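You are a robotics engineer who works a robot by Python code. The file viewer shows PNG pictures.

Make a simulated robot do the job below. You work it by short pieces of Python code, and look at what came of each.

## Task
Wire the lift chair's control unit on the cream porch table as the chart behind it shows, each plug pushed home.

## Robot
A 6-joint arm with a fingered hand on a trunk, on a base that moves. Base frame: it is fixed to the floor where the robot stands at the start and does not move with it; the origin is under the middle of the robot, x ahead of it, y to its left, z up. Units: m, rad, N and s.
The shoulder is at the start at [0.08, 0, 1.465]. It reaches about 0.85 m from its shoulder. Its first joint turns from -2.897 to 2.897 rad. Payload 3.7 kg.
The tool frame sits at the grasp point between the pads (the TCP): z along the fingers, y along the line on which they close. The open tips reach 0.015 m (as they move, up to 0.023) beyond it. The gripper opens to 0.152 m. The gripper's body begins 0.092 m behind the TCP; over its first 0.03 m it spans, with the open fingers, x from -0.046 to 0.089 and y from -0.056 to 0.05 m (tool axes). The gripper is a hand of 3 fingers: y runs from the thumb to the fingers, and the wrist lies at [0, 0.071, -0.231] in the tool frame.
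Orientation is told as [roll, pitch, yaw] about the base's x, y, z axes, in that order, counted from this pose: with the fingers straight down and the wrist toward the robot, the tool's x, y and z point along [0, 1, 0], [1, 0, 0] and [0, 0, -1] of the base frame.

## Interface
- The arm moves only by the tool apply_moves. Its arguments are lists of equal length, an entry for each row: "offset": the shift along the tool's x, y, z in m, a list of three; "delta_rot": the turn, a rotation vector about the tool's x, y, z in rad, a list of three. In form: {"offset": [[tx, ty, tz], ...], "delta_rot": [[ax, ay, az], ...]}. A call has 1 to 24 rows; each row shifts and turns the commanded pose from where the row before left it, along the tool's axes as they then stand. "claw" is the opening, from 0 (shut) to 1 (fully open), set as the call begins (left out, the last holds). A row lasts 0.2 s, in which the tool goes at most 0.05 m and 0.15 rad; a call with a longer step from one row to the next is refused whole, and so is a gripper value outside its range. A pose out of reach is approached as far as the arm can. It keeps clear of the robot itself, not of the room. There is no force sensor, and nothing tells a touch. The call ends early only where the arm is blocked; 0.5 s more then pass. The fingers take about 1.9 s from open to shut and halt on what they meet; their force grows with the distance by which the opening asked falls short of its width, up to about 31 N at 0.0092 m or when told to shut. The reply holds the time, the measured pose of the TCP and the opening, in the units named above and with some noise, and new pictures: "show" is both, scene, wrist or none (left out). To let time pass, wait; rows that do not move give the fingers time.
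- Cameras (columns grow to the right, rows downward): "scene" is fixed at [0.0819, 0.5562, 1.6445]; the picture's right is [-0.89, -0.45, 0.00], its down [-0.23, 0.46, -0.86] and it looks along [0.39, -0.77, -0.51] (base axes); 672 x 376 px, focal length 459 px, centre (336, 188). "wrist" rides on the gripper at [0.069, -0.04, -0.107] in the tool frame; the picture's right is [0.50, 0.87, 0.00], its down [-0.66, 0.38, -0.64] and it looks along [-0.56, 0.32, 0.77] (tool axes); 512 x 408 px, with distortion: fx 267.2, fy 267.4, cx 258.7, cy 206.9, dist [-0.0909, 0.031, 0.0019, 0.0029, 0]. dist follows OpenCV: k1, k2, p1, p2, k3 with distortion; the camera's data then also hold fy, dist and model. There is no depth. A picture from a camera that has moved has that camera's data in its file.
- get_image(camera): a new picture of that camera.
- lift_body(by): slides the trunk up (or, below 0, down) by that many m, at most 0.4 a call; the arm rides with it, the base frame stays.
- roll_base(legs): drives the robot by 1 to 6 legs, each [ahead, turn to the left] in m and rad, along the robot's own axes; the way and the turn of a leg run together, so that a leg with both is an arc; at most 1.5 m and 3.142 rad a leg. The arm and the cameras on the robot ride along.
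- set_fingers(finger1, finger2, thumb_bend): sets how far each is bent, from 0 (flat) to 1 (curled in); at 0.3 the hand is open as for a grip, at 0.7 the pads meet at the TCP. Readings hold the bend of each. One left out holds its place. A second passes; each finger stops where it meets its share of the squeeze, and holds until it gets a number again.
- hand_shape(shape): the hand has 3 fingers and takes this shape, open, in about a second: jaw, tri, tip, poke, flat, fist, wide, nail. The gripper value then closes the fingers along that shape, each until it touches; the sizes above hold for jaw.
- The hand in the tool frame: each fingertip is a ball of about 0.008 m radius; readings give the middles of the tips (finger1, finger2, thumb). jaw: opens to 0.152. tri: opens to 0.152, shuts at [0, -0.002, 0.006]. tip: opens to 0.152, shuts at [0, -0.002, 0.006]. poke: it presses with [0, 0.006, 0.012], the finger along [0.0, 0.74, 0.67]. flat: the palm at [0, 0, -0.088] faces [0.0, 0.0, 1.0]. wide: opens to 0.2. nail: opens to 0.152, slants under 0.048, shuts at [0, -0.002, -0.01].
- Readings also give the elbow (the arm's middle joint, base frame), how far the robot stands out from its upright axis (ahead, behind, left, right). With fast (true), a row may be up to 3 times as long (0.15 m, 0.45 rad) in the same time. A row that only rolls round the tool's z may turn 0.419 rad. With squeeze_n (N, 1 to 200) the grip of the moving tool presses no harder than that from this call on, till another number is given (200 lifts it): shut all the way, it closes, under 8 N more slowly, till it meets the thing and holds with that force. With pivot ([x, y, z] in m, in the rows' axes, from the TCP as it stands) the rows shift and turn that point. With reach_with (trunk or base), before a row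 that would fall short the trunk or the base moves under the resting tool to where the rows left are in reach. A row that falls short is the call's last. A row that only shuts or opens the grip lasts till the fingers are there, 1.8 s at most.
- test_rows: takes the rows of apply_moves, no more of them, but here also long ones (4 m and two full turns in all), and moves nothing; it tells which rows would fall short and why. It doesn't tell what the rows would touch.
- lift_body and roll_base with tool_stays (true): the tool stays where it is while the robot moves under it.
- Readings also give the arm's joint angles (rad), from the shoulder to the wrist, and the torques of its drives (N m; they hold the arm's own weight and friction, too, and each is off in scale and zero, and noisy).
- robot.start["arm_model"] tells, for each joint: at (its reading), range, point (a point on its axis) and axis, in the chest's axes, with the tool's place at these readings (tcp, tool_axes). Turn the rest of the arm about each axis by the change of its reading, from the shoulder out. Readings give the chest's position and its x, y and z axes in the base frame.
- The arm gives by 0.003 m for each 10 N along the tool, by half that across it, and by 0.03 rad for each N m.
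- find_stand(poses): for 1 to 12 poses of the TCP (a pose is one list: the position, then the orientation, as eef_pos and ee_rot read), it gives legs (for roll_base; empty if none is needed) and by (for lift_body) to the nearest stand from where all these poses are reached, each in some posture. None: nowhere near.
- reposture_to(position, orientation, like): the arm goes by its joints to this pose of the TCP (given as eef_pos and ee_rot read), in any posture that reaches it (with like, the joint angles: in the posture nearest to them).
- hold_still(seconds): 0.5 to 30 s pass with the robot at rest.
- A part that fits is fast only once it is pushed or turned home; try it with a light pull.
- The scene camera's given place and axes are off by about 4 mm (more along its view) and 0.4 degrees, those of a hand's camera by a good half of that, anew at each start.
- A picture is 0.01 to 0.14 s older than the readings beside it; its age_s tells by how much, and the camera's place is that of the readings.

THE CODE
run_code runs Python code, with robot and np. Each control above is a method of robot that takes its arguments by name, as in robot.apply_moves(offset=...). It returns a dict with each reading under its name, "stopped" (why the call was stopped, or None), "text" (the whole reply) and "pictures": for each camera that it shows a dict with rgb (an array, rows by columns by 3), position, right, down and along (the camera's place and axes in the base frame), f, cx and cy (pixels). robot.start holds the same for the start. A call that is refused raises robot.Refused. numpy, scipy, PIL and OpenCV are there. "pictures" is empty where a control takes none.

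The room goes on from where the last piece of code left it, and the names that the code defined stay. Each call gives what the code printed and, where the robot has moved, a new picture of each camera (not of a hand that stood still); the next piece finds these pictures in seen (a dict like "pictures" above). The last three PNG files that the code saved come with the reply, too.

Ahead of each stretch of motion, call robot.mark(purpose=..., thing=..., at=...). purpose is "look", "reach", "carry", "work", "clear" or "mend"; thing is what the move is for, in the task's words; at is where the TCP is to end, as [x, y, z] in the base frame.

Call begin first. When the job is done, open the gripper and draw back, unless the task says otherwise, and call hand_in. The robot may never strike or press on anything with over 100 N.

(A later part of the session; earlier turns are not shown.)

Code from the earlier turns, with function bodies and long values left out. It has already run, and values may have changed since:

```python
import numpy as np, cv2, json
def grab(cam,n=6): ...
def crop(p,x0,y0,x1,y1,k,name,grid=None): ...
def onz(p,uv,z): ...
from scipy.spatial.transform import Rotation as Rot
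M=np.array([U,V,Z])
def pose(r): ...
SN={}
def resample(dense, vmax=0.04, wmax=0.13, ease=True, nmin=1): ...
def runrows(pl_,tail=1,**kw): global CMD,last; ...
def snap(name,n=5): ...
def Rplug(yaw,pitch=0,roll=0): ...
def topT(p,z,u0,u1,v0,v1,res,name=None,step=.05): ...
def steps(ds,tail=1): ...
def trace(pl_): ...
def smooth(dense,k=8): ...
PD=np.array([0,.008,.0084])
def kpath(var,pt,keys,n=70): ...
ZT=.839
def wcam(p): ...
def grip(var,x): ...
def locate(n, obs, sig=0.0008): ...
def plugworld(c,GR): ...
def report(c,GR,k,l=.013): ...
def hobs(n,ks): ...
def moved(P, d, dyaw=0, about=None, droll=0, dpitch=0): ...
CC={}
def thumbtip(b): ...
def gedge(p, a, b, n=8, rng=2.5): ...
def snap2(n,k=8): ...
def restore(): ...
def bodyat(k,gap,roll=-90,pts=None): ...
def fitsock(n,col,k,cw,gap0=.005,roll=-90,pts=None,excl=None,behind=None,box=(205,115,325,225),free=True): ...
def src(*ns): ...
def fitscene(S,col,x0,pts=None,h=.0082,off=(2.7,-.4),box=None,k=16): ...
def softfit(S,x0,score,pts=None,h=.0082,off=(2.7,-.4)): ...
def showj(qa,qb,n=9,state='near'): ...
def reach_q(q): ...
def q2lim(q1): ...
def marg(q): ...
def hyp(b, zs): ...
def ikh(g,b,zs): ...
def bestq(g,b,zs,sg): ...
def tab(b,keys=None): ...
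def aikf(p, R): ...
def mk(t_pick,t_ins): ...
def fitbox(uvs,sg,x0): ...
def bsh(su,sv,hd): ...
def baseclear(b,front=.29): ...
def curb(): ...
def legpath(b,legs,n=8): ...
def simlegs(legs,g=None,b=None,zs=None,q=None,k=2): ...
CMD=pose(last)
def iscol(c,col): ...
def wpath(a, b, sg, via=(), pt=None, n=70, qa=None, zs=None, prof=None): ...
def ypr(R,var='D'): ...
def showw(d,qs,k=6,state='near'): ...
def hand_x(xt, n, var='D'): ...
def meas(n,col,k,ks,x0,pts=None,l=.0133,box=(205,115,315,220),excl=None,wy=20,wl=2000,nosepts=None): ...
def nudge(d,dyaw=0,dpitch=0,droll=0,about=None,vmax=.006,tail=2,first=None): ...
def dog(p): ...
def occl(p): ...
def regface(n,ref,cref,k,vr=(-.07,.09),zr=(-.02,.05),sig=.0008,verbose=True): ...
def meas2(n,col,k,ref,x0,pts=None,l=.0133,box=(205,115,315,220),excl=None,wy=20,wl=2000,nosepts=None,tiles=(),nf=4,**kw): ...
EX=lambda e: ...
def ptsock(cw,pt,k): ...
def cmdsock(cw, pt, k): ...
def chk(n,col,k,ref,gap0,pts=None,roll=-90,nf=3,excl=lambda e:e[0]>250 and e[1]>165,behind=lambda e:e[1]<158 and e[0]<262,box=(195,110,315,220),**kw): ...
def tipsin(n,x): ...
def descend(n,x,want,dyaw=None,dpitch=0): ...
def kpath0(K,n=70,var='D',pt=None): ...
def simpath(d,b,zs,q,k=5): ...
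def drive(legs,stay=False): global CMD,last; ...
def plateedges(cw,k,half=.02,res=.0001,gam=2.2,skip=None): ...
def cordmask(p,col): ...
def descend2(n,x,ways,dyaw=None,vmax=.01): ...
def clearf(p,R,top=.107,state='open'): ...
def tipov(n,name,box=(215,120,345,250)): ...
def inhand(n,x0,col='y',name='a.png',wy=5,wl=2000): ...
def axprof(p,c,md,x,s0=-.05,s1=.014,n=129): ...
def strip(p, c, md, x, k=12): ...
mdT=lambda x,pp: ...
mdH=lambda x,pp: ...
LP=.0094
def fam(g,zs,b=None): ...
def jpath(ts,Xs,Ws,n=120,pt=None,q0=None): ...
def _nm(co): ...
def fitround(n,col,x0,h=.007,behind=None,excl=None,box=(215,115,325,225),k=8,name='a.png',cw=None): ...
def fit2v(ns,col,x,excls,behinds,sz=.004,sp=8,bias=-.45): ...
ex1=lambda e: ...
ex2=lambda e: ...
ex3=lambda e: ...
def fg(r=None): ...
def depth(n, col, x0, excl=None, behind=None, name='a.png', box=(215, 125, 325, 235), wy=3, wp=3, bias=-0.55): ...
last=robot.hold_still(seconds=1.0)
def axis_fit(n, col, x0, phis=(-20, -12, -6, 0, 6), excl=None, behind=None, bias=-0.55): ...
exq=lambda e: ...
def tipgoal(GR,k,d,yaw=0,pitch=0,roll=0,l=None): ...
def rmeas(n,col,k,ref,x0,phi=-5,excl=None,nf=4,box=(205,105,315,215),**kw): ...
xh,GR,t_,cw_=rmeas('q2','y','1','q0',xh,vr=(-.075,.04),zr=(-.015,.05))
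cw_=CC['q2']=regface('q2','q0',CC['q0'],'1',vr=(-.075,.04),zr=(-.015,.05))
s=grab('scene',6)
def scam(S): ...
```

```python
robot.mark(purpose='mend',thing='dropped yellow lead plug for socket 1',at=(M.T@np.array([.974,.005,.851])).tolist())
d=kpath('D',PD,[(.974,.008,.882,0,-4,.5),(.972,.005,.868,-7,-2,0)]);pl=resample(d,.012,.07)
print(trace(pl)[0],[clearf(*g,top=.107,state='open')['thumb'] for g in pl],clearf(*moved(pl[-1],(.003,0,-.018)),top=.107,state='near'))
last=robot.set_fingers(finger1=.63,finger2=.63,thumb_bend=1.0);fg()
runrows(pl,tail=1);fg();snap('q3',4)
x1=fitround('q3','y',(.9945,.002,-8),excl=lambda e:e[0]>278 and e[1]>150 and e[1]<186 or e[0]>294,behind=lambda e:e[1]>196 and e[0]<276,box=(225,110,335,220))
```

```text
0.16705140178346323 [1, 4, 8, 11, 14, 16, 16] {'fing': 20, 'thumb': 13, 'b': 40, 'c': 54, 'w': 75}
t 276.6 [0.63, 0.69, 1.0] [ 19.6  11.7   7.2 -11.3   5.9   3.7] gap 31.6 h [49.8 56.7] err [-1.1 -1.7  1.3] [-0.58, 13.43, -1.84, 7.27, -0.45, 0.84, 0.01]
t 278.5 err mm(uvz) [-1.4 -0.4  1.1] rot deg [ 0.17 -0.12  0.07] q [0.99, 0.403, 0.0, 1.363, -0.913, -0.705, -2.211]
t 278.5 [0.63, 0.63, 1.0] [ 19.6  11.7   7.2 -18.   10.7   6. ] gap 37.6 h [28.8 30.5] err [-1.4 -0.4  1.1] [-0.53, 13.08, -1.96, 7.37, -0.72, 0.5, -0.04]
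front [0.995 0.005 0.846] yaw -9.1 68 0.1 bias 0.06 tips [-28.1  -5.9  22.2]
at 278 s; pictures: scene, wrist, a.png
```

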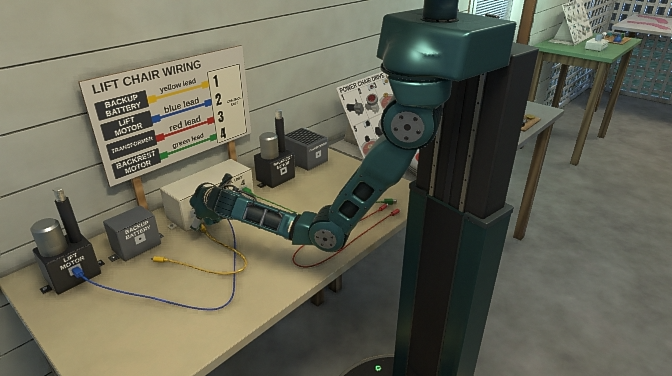

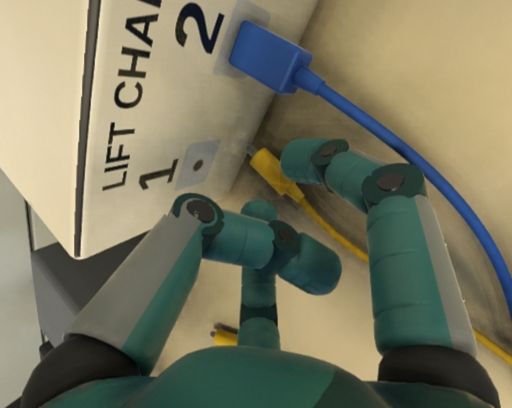

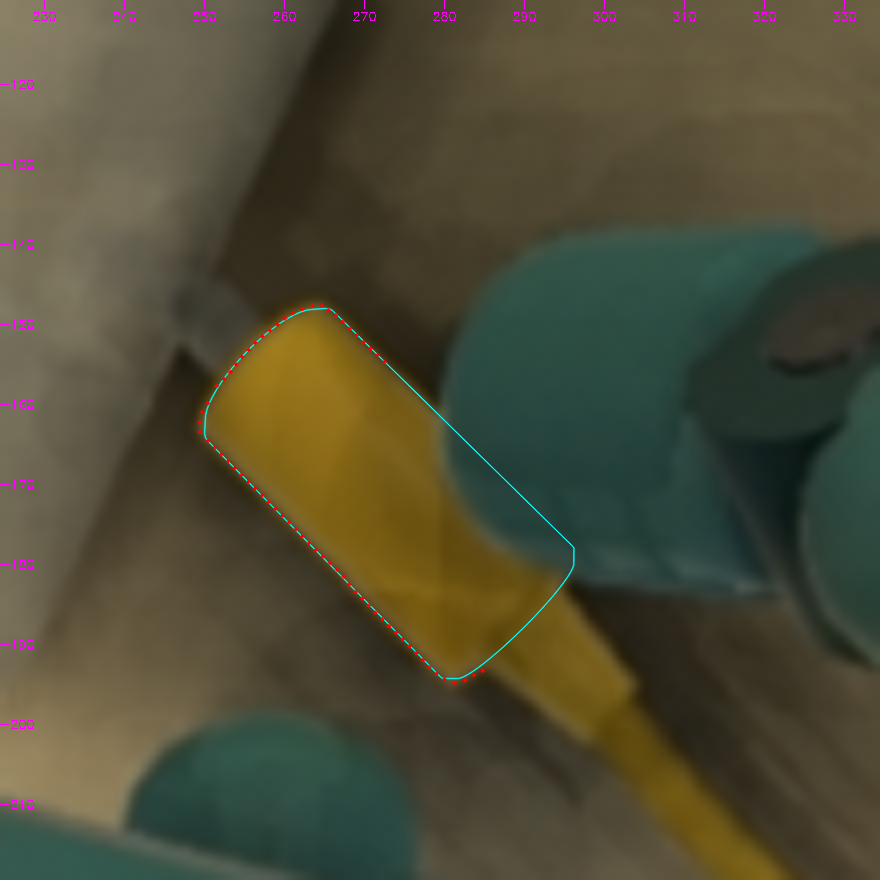

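```python
descend('q3',x1,(-21,0,4.0));fg();snap('q4',3)
x1=fitround('q4','y',(x1[0],x1[1],np.degrees(x1[3])),excl=lambda e:e[0]>284,behind=lambda e:e[1]>196 and e[0]<276)
```

```text
move [  7.983   4.672 -18.179] err now [-1.379 -0.372  1.102]
t 279.8 err mm(uvz) [-0.1 -1.7  2. ] rot deg [ 0.22 -0.08  0.03] q [0.976, 0.449, 0.0, 1.225, -1.044, -0.696, -2.047]
t 279.8 [0.63, 0.63, 1.0] [ 19.6  11.7   7.2 -18.   10.7   6. ] gap 37.6 h [12.1 13.8] err [-0.1 -1.7  2. ] [-0.42, 12.78, -1.93, 7.36, -0.83, 0.44, -0.01]
front [0.996 0.004 0.846] yaw -8.5 51 0.09 bias 0.11 tips [-20.6  -0.4   5.6]
at 280 s; pictures: scene, wrist, a.png
```

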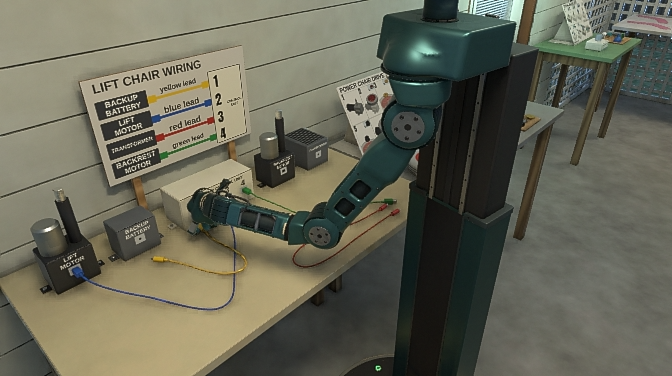

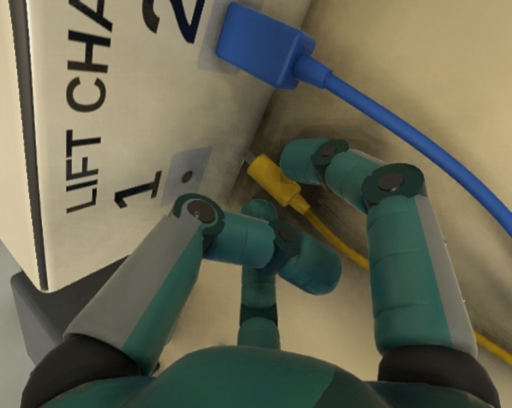

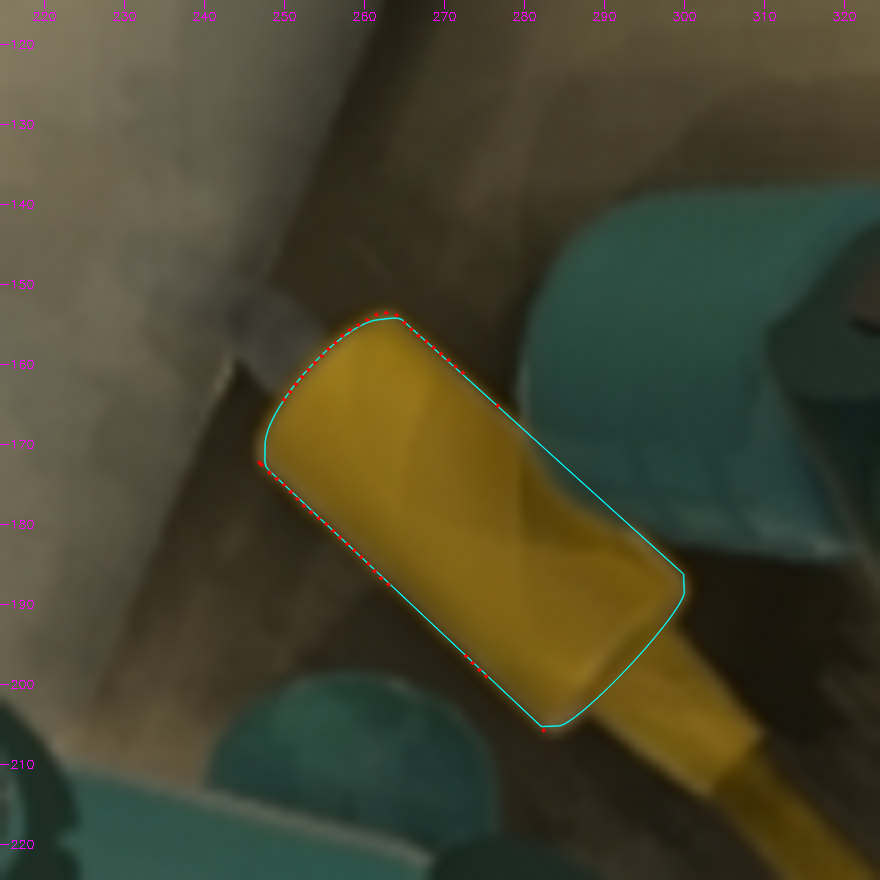

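```python
runrows([CMD,moved(CMD,(0,0,-.002))],tail=1,squeeze_n=8);fg()
last=robot.set_fingers(finger1=.70,finger2=.70);fg();snap('q5',3)
exs=lambda e:(e[0]>268 and 158<e[1]<190) or e[0]>284
xh=depth('q5','y',[.017,0,-.0145,0,np.radians(2)],excl=exs,wp=30)
```

```text
t 280.7 err mm(uvz) [-1.2 -1.2  0.1] rot deg [ 0.28 -0.03  0.07] q [0.976, 0.445, 0.0, 1.222, -1.051, -0.693, -2.039]
t 280.7 [0.63, 0.63, 1.0] [ 18.3  11.4   5.7 -18.8   9.4   5.4] gap 37.2 h [ 9.6 11.2] err [-1.2 -1.2  0.1] [-0.3, 12.45, -1.88, 7.01, -0.79, 0.26, -0.03]
t 282.0 [0.66, 0.66, 1.0] [ 13.5   7.9   5.8 -13.6   7.5   7.1] gap 27.1 h [11.7 11. ] err [-1.5 -1.4  0.2] [-0.44, 13.04, -1.87, 7.39, -0.82, 0.4, -0.01]
q5 front [ 16.4  -0.5 -12.5] yaw,pitch [-1.   3.4] cost 3.46 66 tips [[-18.6, -13.3, 4.2], [-18.0, 13.8, 3.3]] dist [13.9 14.2] OFFSET 3.8
at 282 s; pictures: scene, wrist, a.png
```

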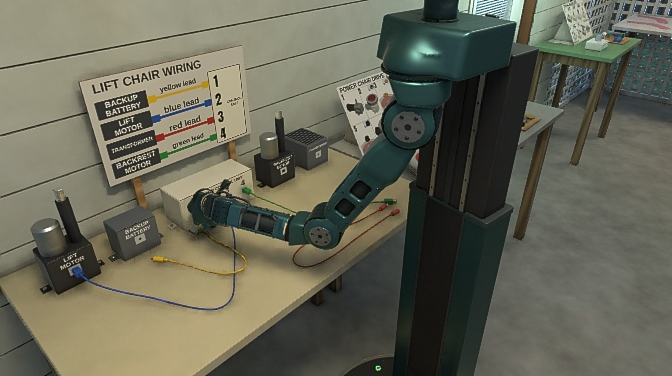

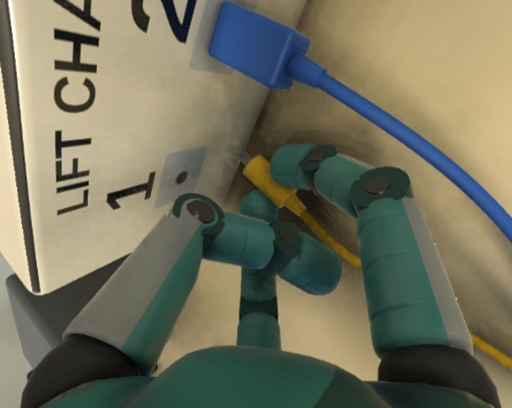

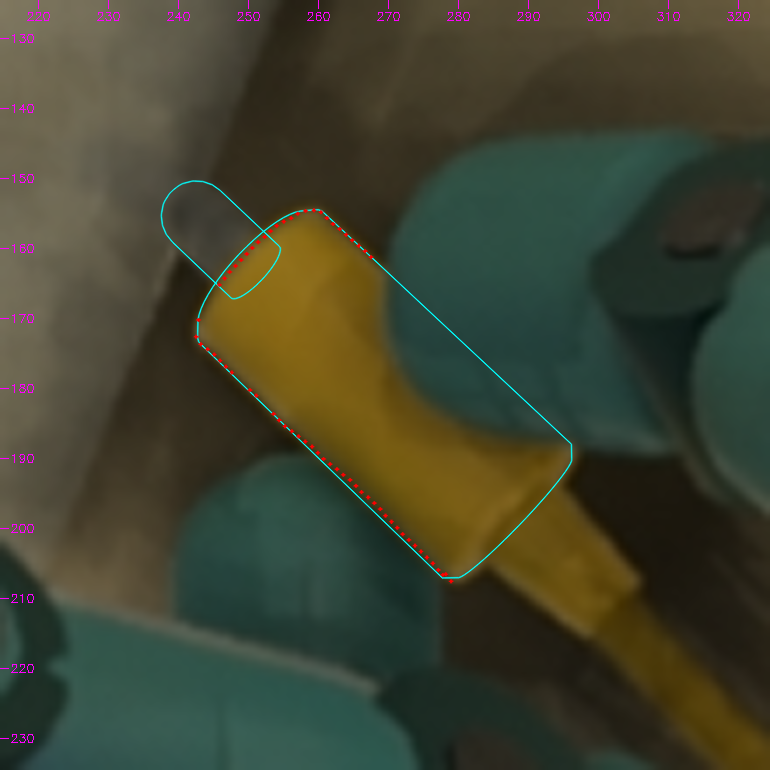

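```python
robot.mark(purpose='mend',thing='yellow lead plug for socket 1, prop it on the flat cord to grip it deeper',at=(M.T@np.array([.888,.133,.851])).tolist())
d=kpath('D',PD,[(.968,.014,.861,-5,-2,0),(.93,.075,.866,5,-2,0),(.89,.13,.866,14,-2,0)]);pl=resample(smooth(d,3),.025,.1)
m_,qq=trace(pl);print(m_,qq[-1],len(pl));assert m_>.1
runrows(pl,tail=1);fg();snap('q6',3);xh=depth('q6','y',xh,excl=exs,wp=10)
crop(SN['q6'],130,30,430,330,3,'c.png',20)
s=grab('scene',4);SN['sD']=s;topT(scam(s),ZT+.003,.62,1.04,-.15,.36,.0005,'t.png',.05)
```

```text
0.5570322690341225 [ 0.78   0.293  0.     1.526 -0.697 -0.634 -2.445] 9
t 284.2 err mm(uvz) [-2.6 -1.  -0.9] rot deg [ 0.09  0.04 -0.03] q [0.777, 0.281, 0.0, 1.546, -0.691, -0.641, -2.452]
t 284.2 [0.66, 0.66, 1.0] [ 12.8   7.8   8.6 -12.4   7.5   7.7] gap 25.2 h [26. 27.] err [-2.6 -1.  -0.9] [-0.5, 11.44, -1.9, 7.49, -0.58, 0.67, 0.0]
q6 front [ 17.9  -0.4 -13.9] yaw,pitch [-1.   5.1] cost 1.81 48 tips [[-18.2, -12.7, 3.9], [-18.9, 12.5, 4.9]] dist [13.3 13.4] OFFSET 4.4
at 284 s; pictures: scene, wrist, a.png, c.png, t.png
```

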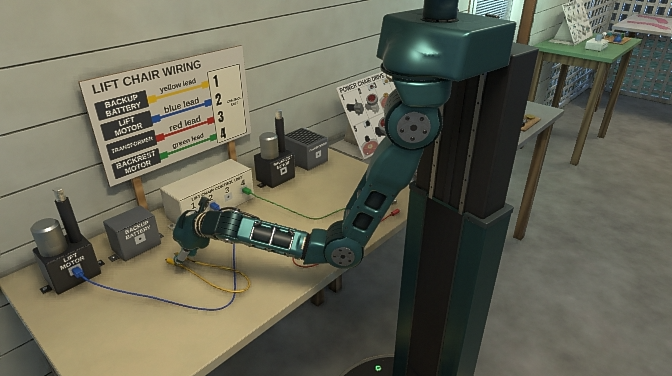

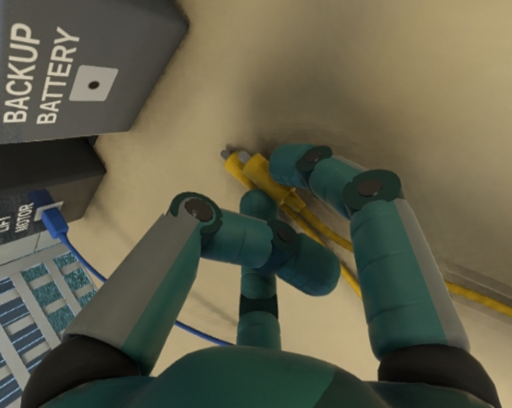

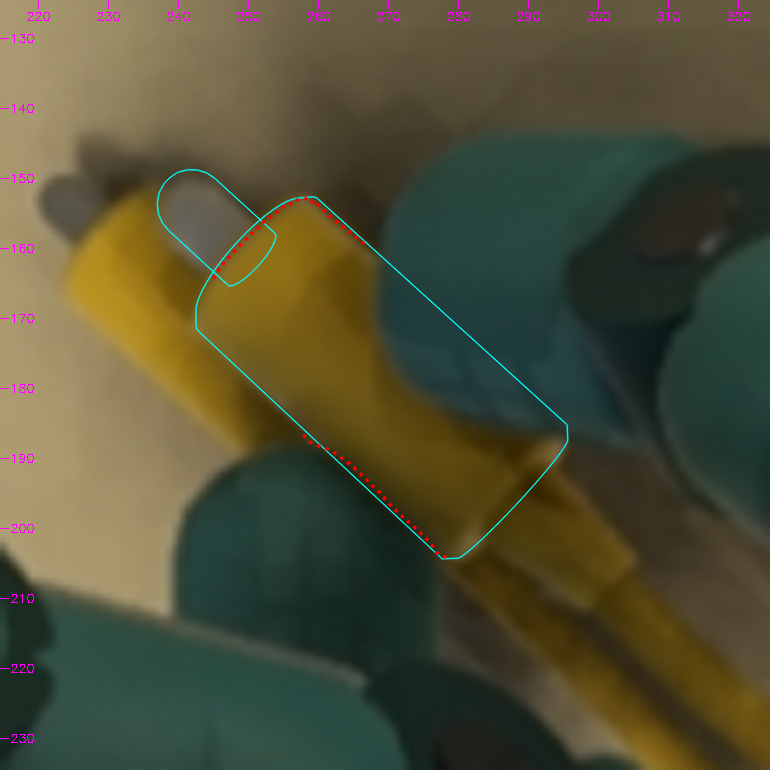

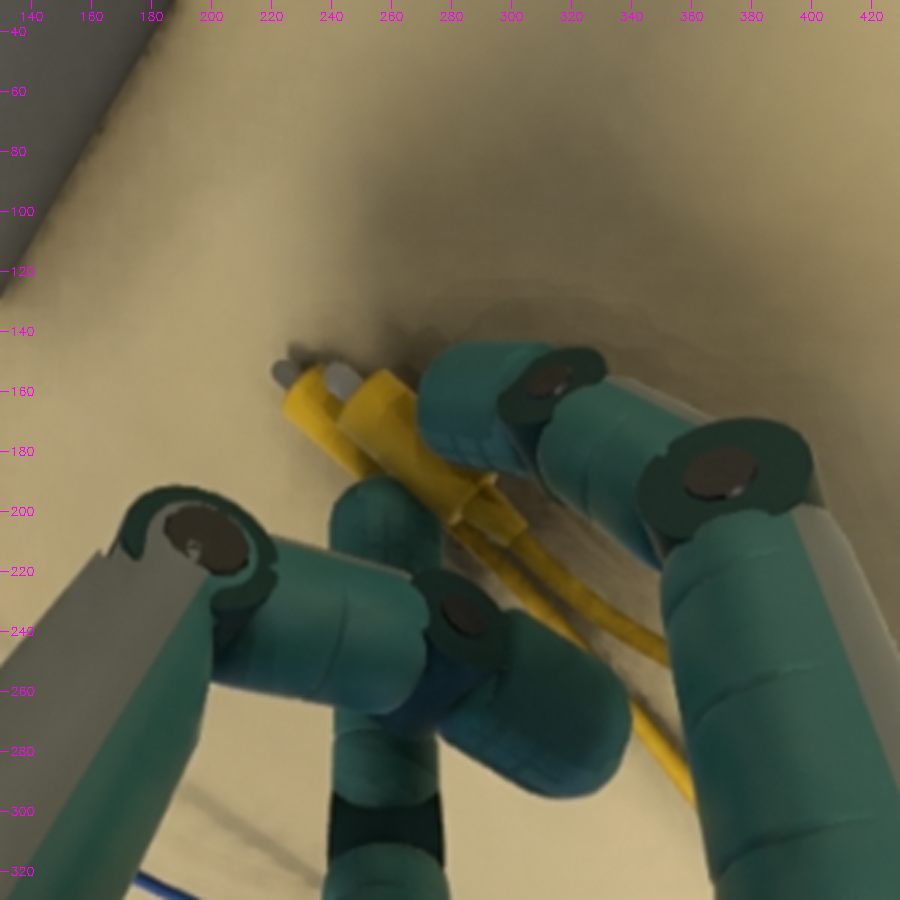

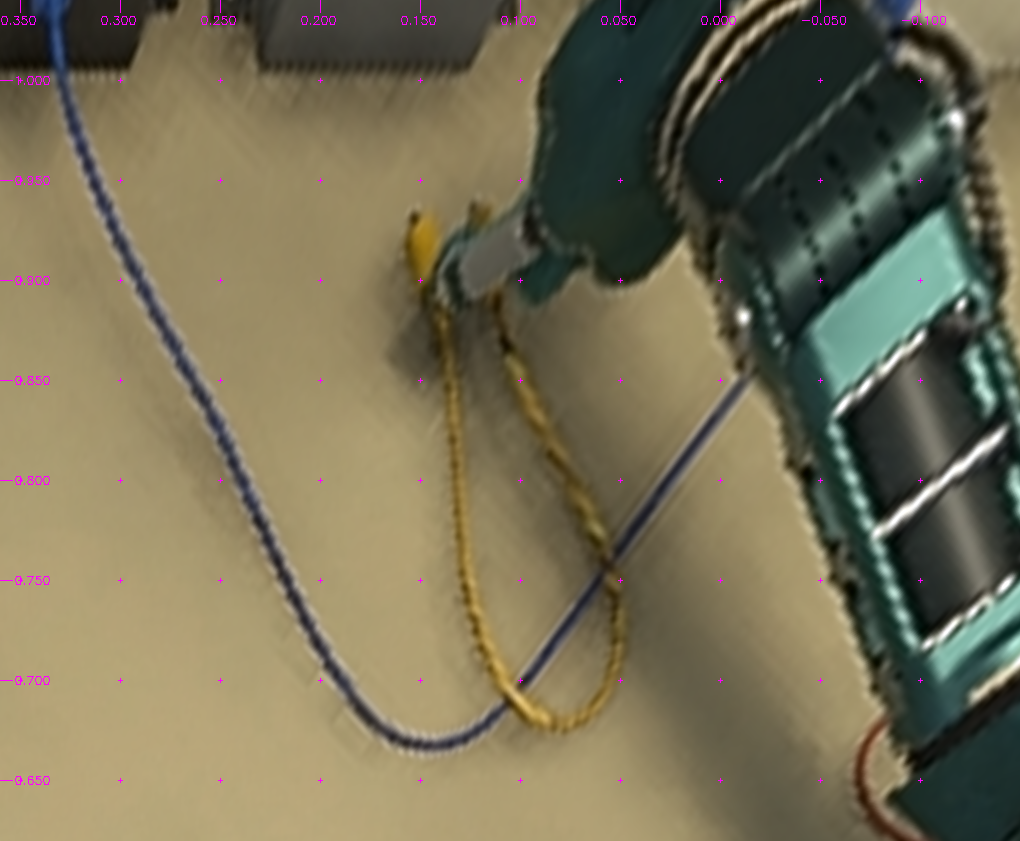

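```python
cw_=CC['q6']=locate('q6',hobs('q6',('BB',)))
print(M@onz(cw_,(230,158),ZT+.007),M@onz(cw_,(223,152),ZT+.007),M@onz(cw_,(290,213),ZT+.005),M@onz(cw_,(320,241),ZT+.003),M@onz(cw_,(358,294),ZT+.0025))
x2=fitround('q6','y',(.918,.150,12),excl=lambda e:e[0]>237 and e[1]<175 or e[0]>249,box=(205,125,315,235),cw=None)
GR=grip('D',xh);X_,Rp_=plugworld(wcam(SN['q6']),GR);print('y1 front',X_,Rot.from_matrix(Rp_).as_euler('ZYX',degrees=True),'in y2 frame',(X_-x2[:3])@Rplug(x2[3])*1e3)
```

```text
cam corr [ 0.214 -0.187  0.044] [-0.004 -0.004 -0.01 ] res 0.01023222440650784
[0.921 0.154 0.846] [0.928 0.156 0.846] [0.87  0.141 0.844] [0.845 0.136 0.842] [0.805 0.135 0.841]
front [0.92  0.155 0.846] yaw 19.3 47 0.21 bias -0.66 tips [-39.6 -14.9  20.5]
y1 front [0.906 0.132 0.863] [13.084 -3.114  0.063] in y2 frame [-20.974 -16.767  17.118]
at 284 s; pictures: a.png
```

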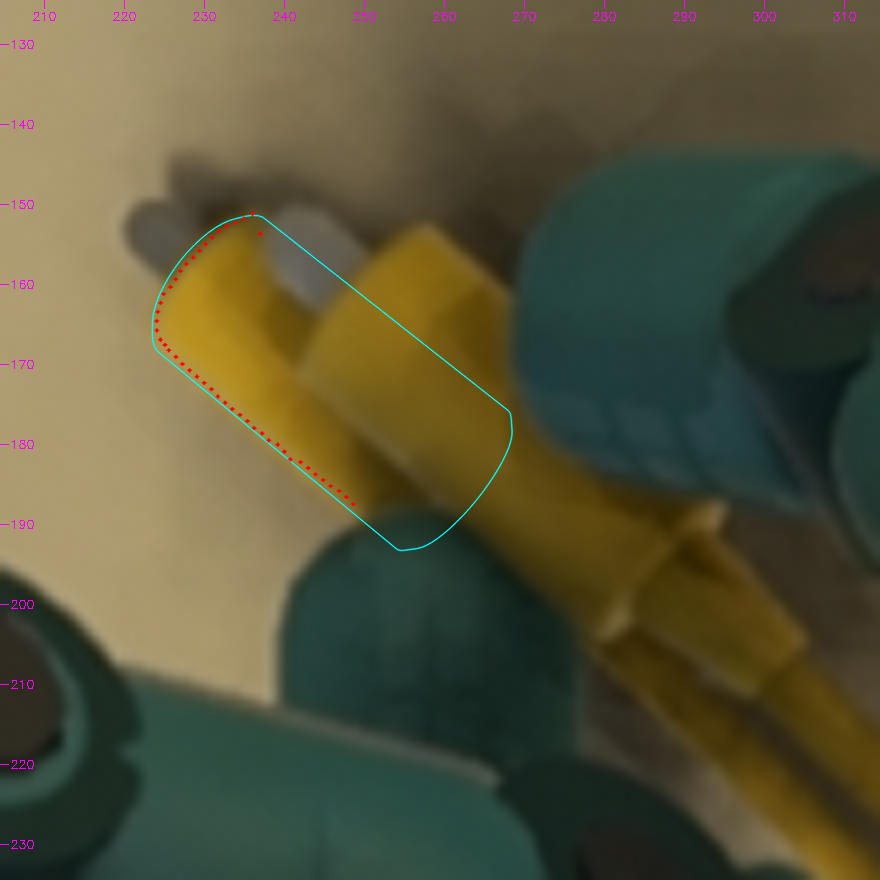

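```python
dd=Rplug(x2[3])@np.array([19.5,16.8,0])
nudge(dd+[0,0,.5],dyaw=6,dpitch=-2.5,about=GR[0],vmax=.009,tail=1,first=dd*.5+[0,0,2]);fg();snap('q7',4)
crop(SN['q7'],215,115,335,235,8,'c.png',10)
s=grab('scene',6);SN['sE']=s;crop(s,140,230,220,290,12,'s.png',10)
```

```text
t 285.8 err mm(uvz) [-0.2 -1.8  0.4] rot deg [-0.01 -0.07 -0.25] q [0.81, 0.358, 0.0, 1.464, -0.466, -0.599, -2.658]
t 285.8 [0.66, 0.66, 1.0] [ 12.8   7.8   8.6 -12.4   7.5   7.7] gap 25.2 h [28.5 29.7] err [-0.2 -1.8  0.4] [-0.64, 11.97, -1.9, 7.47, -0.57, 0.91, 0.03]
at 286 s; pictures: scene, wrist, c.png, s.png
```

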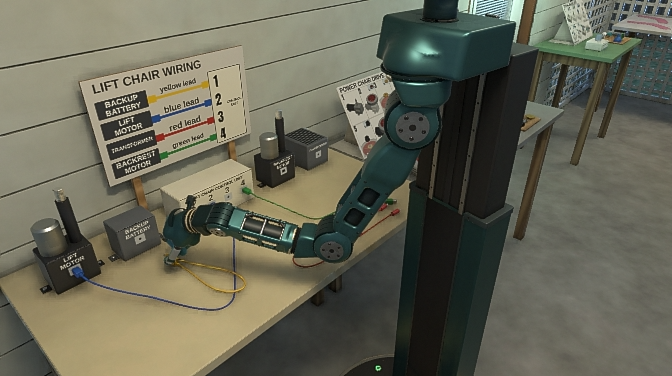

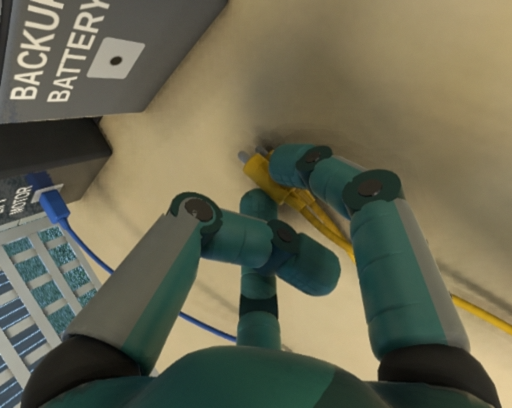

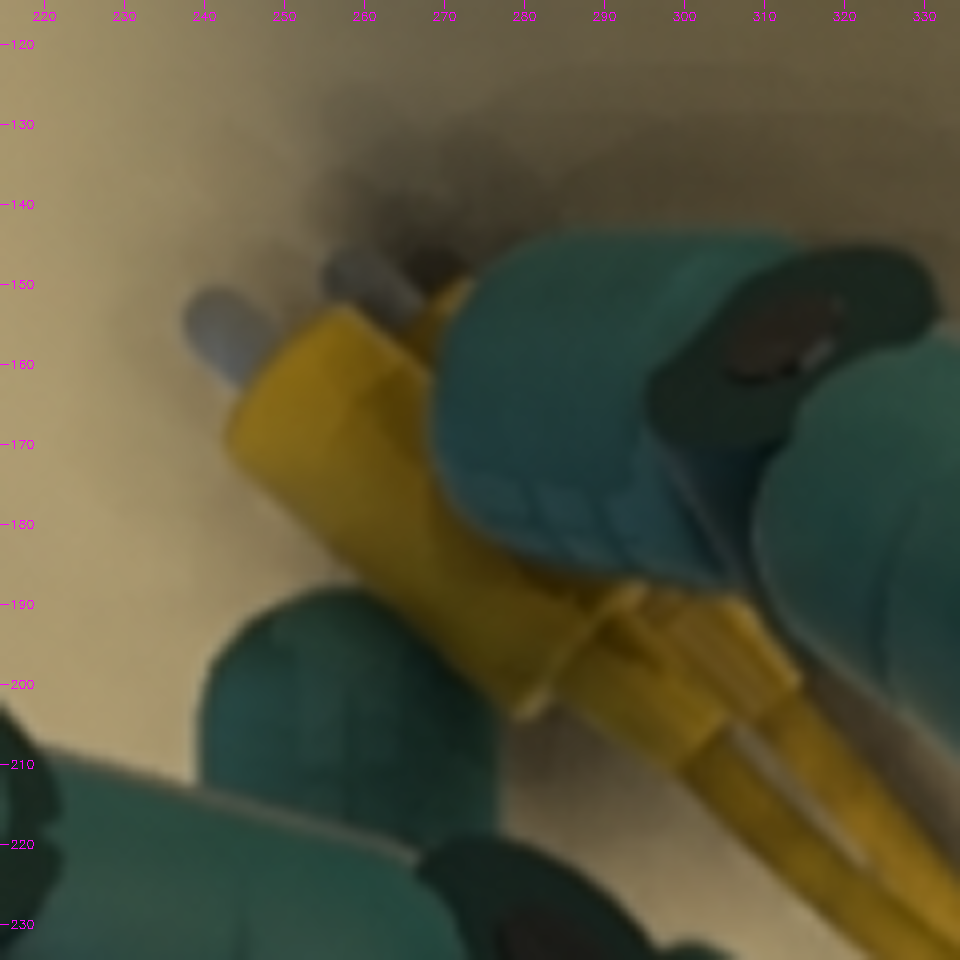

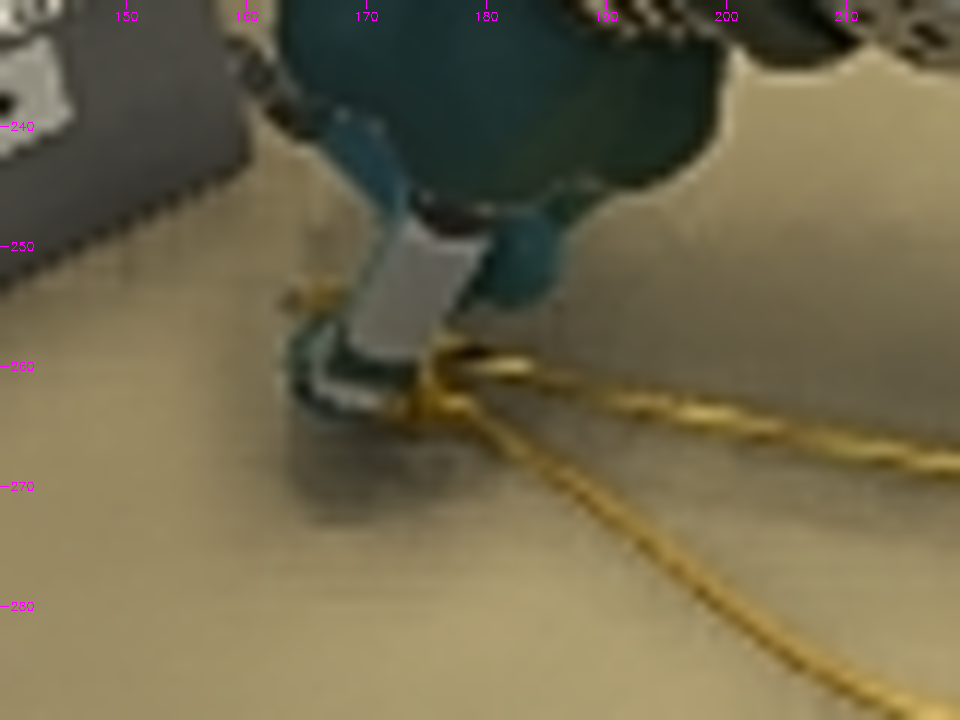

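```python
cw_=wcam(SN['q7'])
pa=M@onz(cw_,(259.2,149.3),ZT+.007);pb=M@onz(cw_,(311.5,202.5),ZT+.007);print('y2 pin ball',pa,'relief end',pb,np.linalg.norm(pa-pb),np.degrees(np.arctan2(*(pa-pb)[1::-1])))
xh=depth('q7','y',xh,excl=lambda e:e[0]>266 and e[1]<192 or e[0]>281,wp=10,behind=lambda e:e[1]>185 and e[0]<280)
GR=grip('D',xh);X_,Rp_=plugworld(cw_,GR);yw2=np.arctan2(*(pa-pb)[1::-1]);f2=pa-Rplug(yw2)[:,0]*.00665
print('y2 front',f2,'y1 front',X_,Rot.from_matrix(Rp_).as_euler('ZYX',degrees=True),'in y2 frame',(X_-f2)@Rplug(yw2)*1e3,'y1 axis at pinch',(X_-Rp_[:,0]*.019-f2)@Rplug(yw2)*1e3,'tips',tipsin('q7',np.r_[f2,yw2])*1e3)
```

```text
y2 pin ball [0.925 0.156 0.846] relief end [0.882 0.144 0.846] 0.04510722420079012 15.609949106708914
q7 front [ 17.9  -0.7 -12.9] yaw,pitch [-2.6  8.7] cost 2.77 72 tips [[-17.8, -12.9, 4.0], [-19.1, 12.3, 5.1]] dist [13.5 13.3] OFFSET 4.6
y2 front [0.919 0.155 0.846] y1 front [0.92  0.155 0.865] [17.172 -4.258  0.396] in y2 frame [ 1.229 -0.264 18.957] y1 axis at pinch [-17.711  -0.78   17.546] tips [-17.511  -1.129  22.14 ]
at 286 s; pictures: a.png
```

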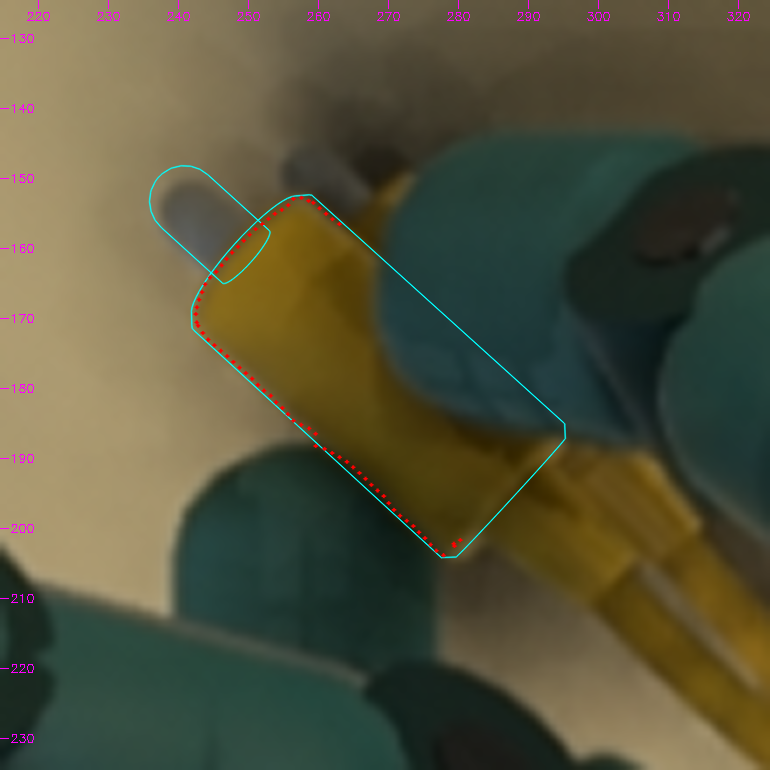

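```python
lat=Rplug(yw2)@[0,.0009,0]
steps([lat+[0,0,-.003],[0,0,-.002],[0,0,-.002],[0,0,-.002]],tail=2);fg();snap('q8',4)
print('tips',tipsin('q8',np.r_[f2,yw2])*1e3)
xh=depth('q8','y',np.r_[xh[:3],0,.04],excl=lambda e:e[0]>262 and e[1]<190 or e[0]>281,wp=40,behind=lambda e:e[1]>185 and e[0]<280)
crop(SN['q8'],215,115,335,235,8,'c.png',10)
```

```text
t 287.5 err mm(uvz) [-1.2 -1.2  5.3] rot deg [ 0.18 -0.31 -0.3 ] q [0.808, 0.36, 0.0, 1.438, -0.489, -0.574, -2.632]
t 287.5 [0.66, 0.66, 1.0] [ 12.8   7.3   8.4 -12.4   7.5   7.7] gap 25.2 h [24.8 25.6] err [-1.2 -1.2  5.3] [-0.68, 9.38, -1.91, 4.7, -0.25, -0.03, 0.02]
tips [-16.772  -0.168  17.646]
q8 front [ 17.6   0.1 -12.5] yaw,pitch [1.2 2.9] cost 3.44 72 tips [[-18.3, -12.5, 2.4], [-18.4, 12.7, 2.8]] dist [12.8 13. ] OFFSET 2.6
at 287 s; pictures: scene, wrist, a.png, c.png
```

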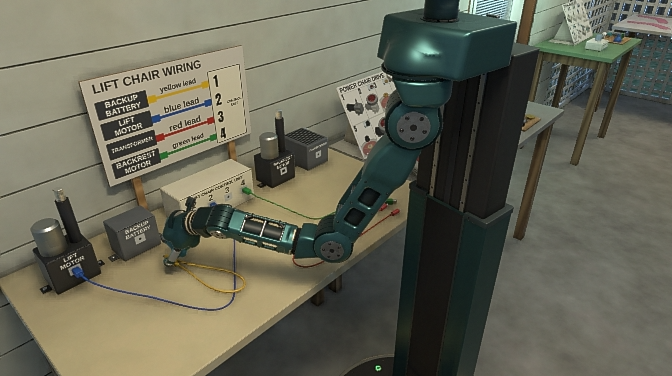

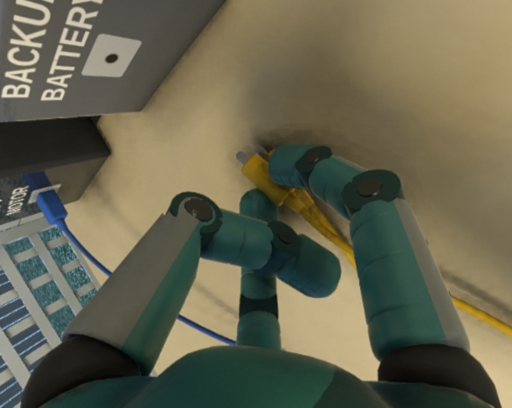

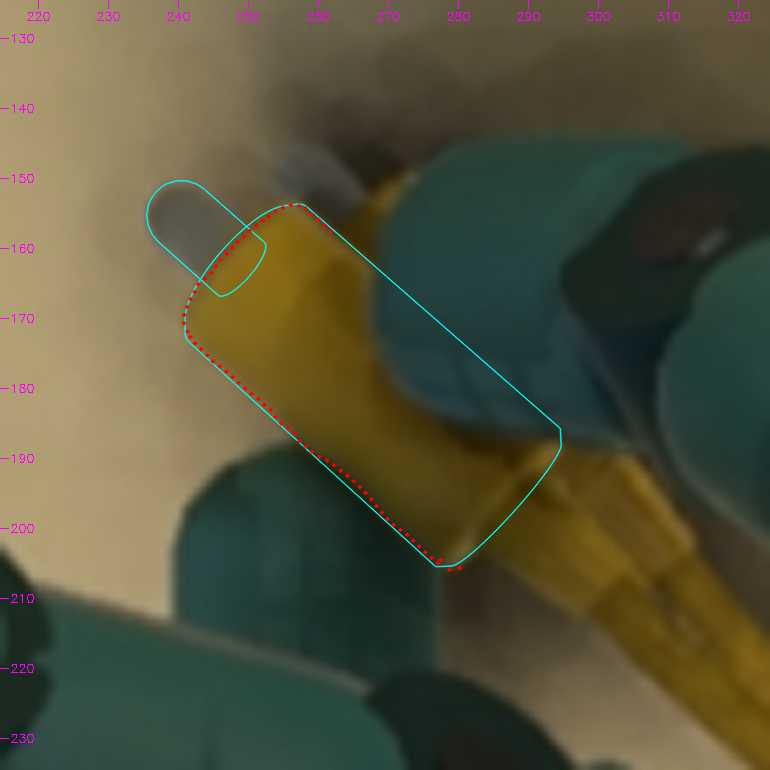

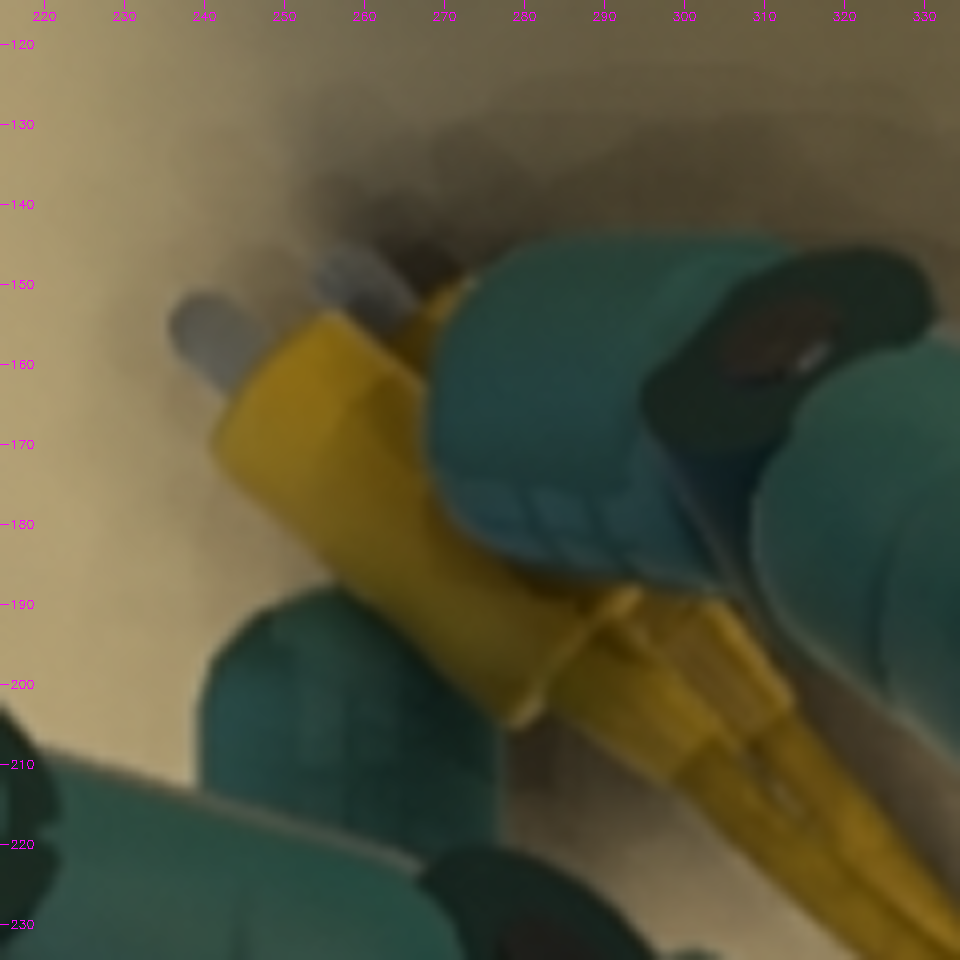

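```python
last=robot.set_fingers(finger1=.652,finger2=.652);fg();snap('q9',4)
print('tips',tipsin('q9',np.r_[f2,yw2])*1e3)
xh=depth('q9','y',np.r_[xh[:2],xh[2]+.002,0,.04],excl=lambda e:e[0]>262 and e[1]<190 or e[0]>281,wp=40,behind=lambda e:e[1]>185 and e[0]<280)
crop(SN['q9'],215,115,335,235,8,'c.png',10)
```

```text
t 288.7 [0.65, 0.65, 1.0] [ 13.8   7.7   8.4 -12.8   8.6   8.6] gap 26.6 h [19.3 18.9] err [ 0.4 -1.4 -0. ] [-0.55, 12.1, -1.94, 7.16, -0.56, 0.8, 0.01]
tips [-16.839  -1.144  11.817]
q9 front [16.6 -0.2 -6.6] yaw,pitch [1.1 2.8] cost 2.77 77 tips [[-18.0, -13.3, -3.9], [-18.1, 13.3, -4.6]] dist [13.8 14.1] OFFSET -4.2
at 289 s; pictures: scene, wrist, a.png, c.png
```

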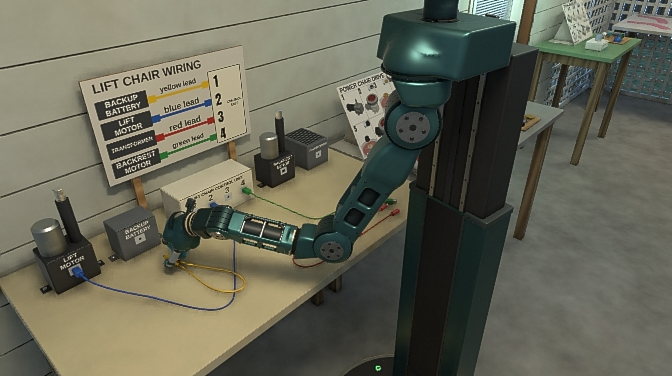

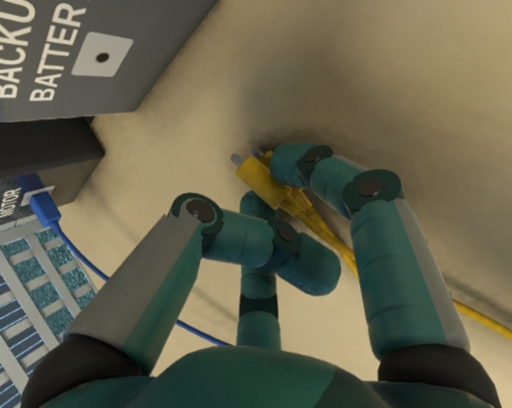

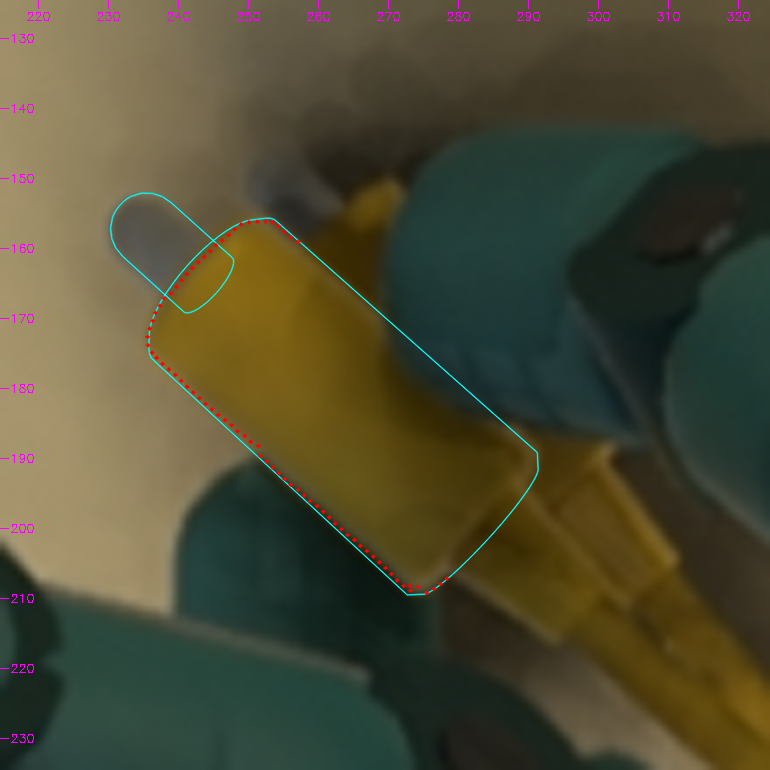

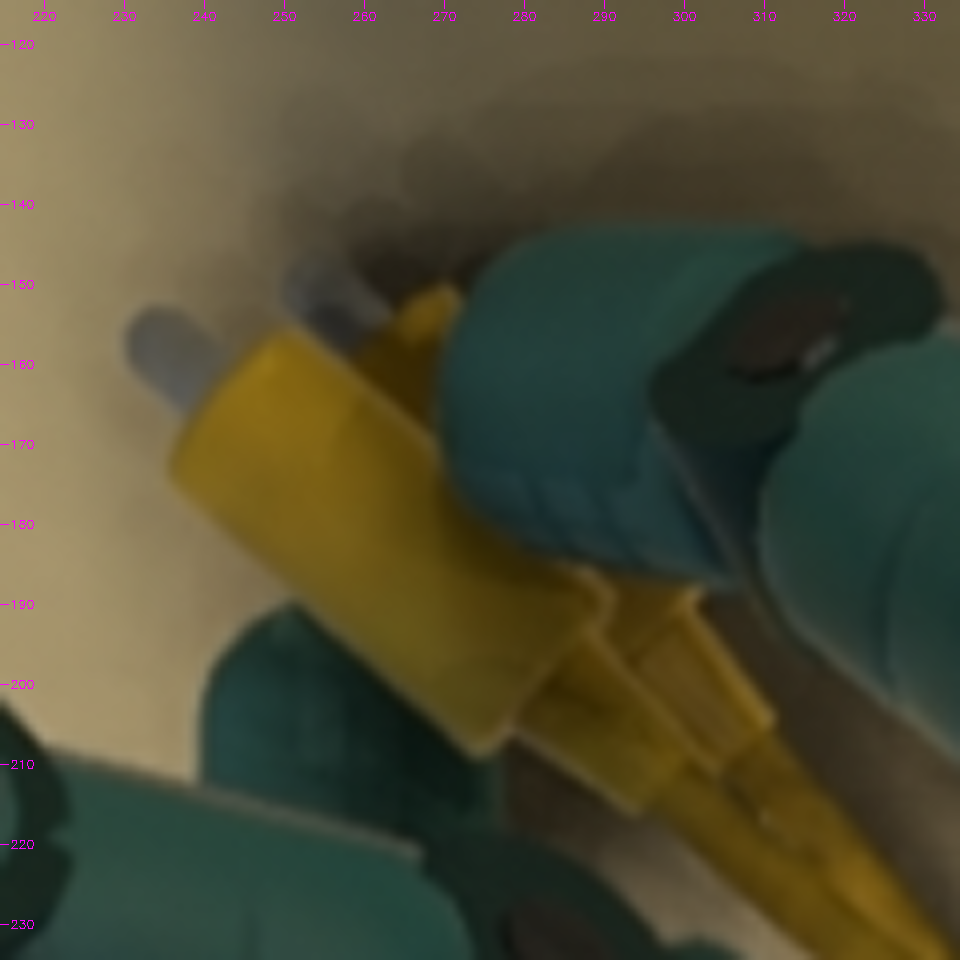

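```python
runrows([CMD,moved(CMD,(0,0,.0005))],tail=0,squeeze_n=16)
last=robot.set_fingers(finger1=.685,finger2=.685);fg();snap('q10',4)
print('tips',tipsin('q10',np.r_[f2,yw2])*1e3)
ext=lambda e:e[0]>262 and e[1]<190 or e[0]>281
xh=depth('q10','y',xh,excl=ext,wp=20,behind=lambda e:e[1]>185 and e[0]<280)
crop(SN['q10'],215,115,335,235,8,'c.png',10)
```

```text
t 289.6 err mm(uvz) [ 0.5 -1.2 -0.2] rot deg [ 0.13 -0.02 -0.04] q [0.808, 0.36, 0.0, 1.429, -0.494, -0.569, -2.627]
t 290.6 [0.67, 0.66, 1.0] [ 13.3   7.2   6.1 -13.4   6.8   6.9] gap 26.7 h [21.8 21.7] err [ 0.6 -1.2 -0.2] [-0.56, 12.35, -1.9, 7.37, -0.53, 0.8, 0.01]
tips [-16.794  -0.572  14.39 ]
q10 front [15.8  0.1 -4.4] yaw,pitch [0.5 5.1] cost 3.77 80 tips [[-18.2, -13.2, -3.2], [-17.1, 13.4, -3.7]] dist [13.6 13.9] OFFSET -3.5
at 291 s; pictures: scene, wrist, a.png, c.png
```

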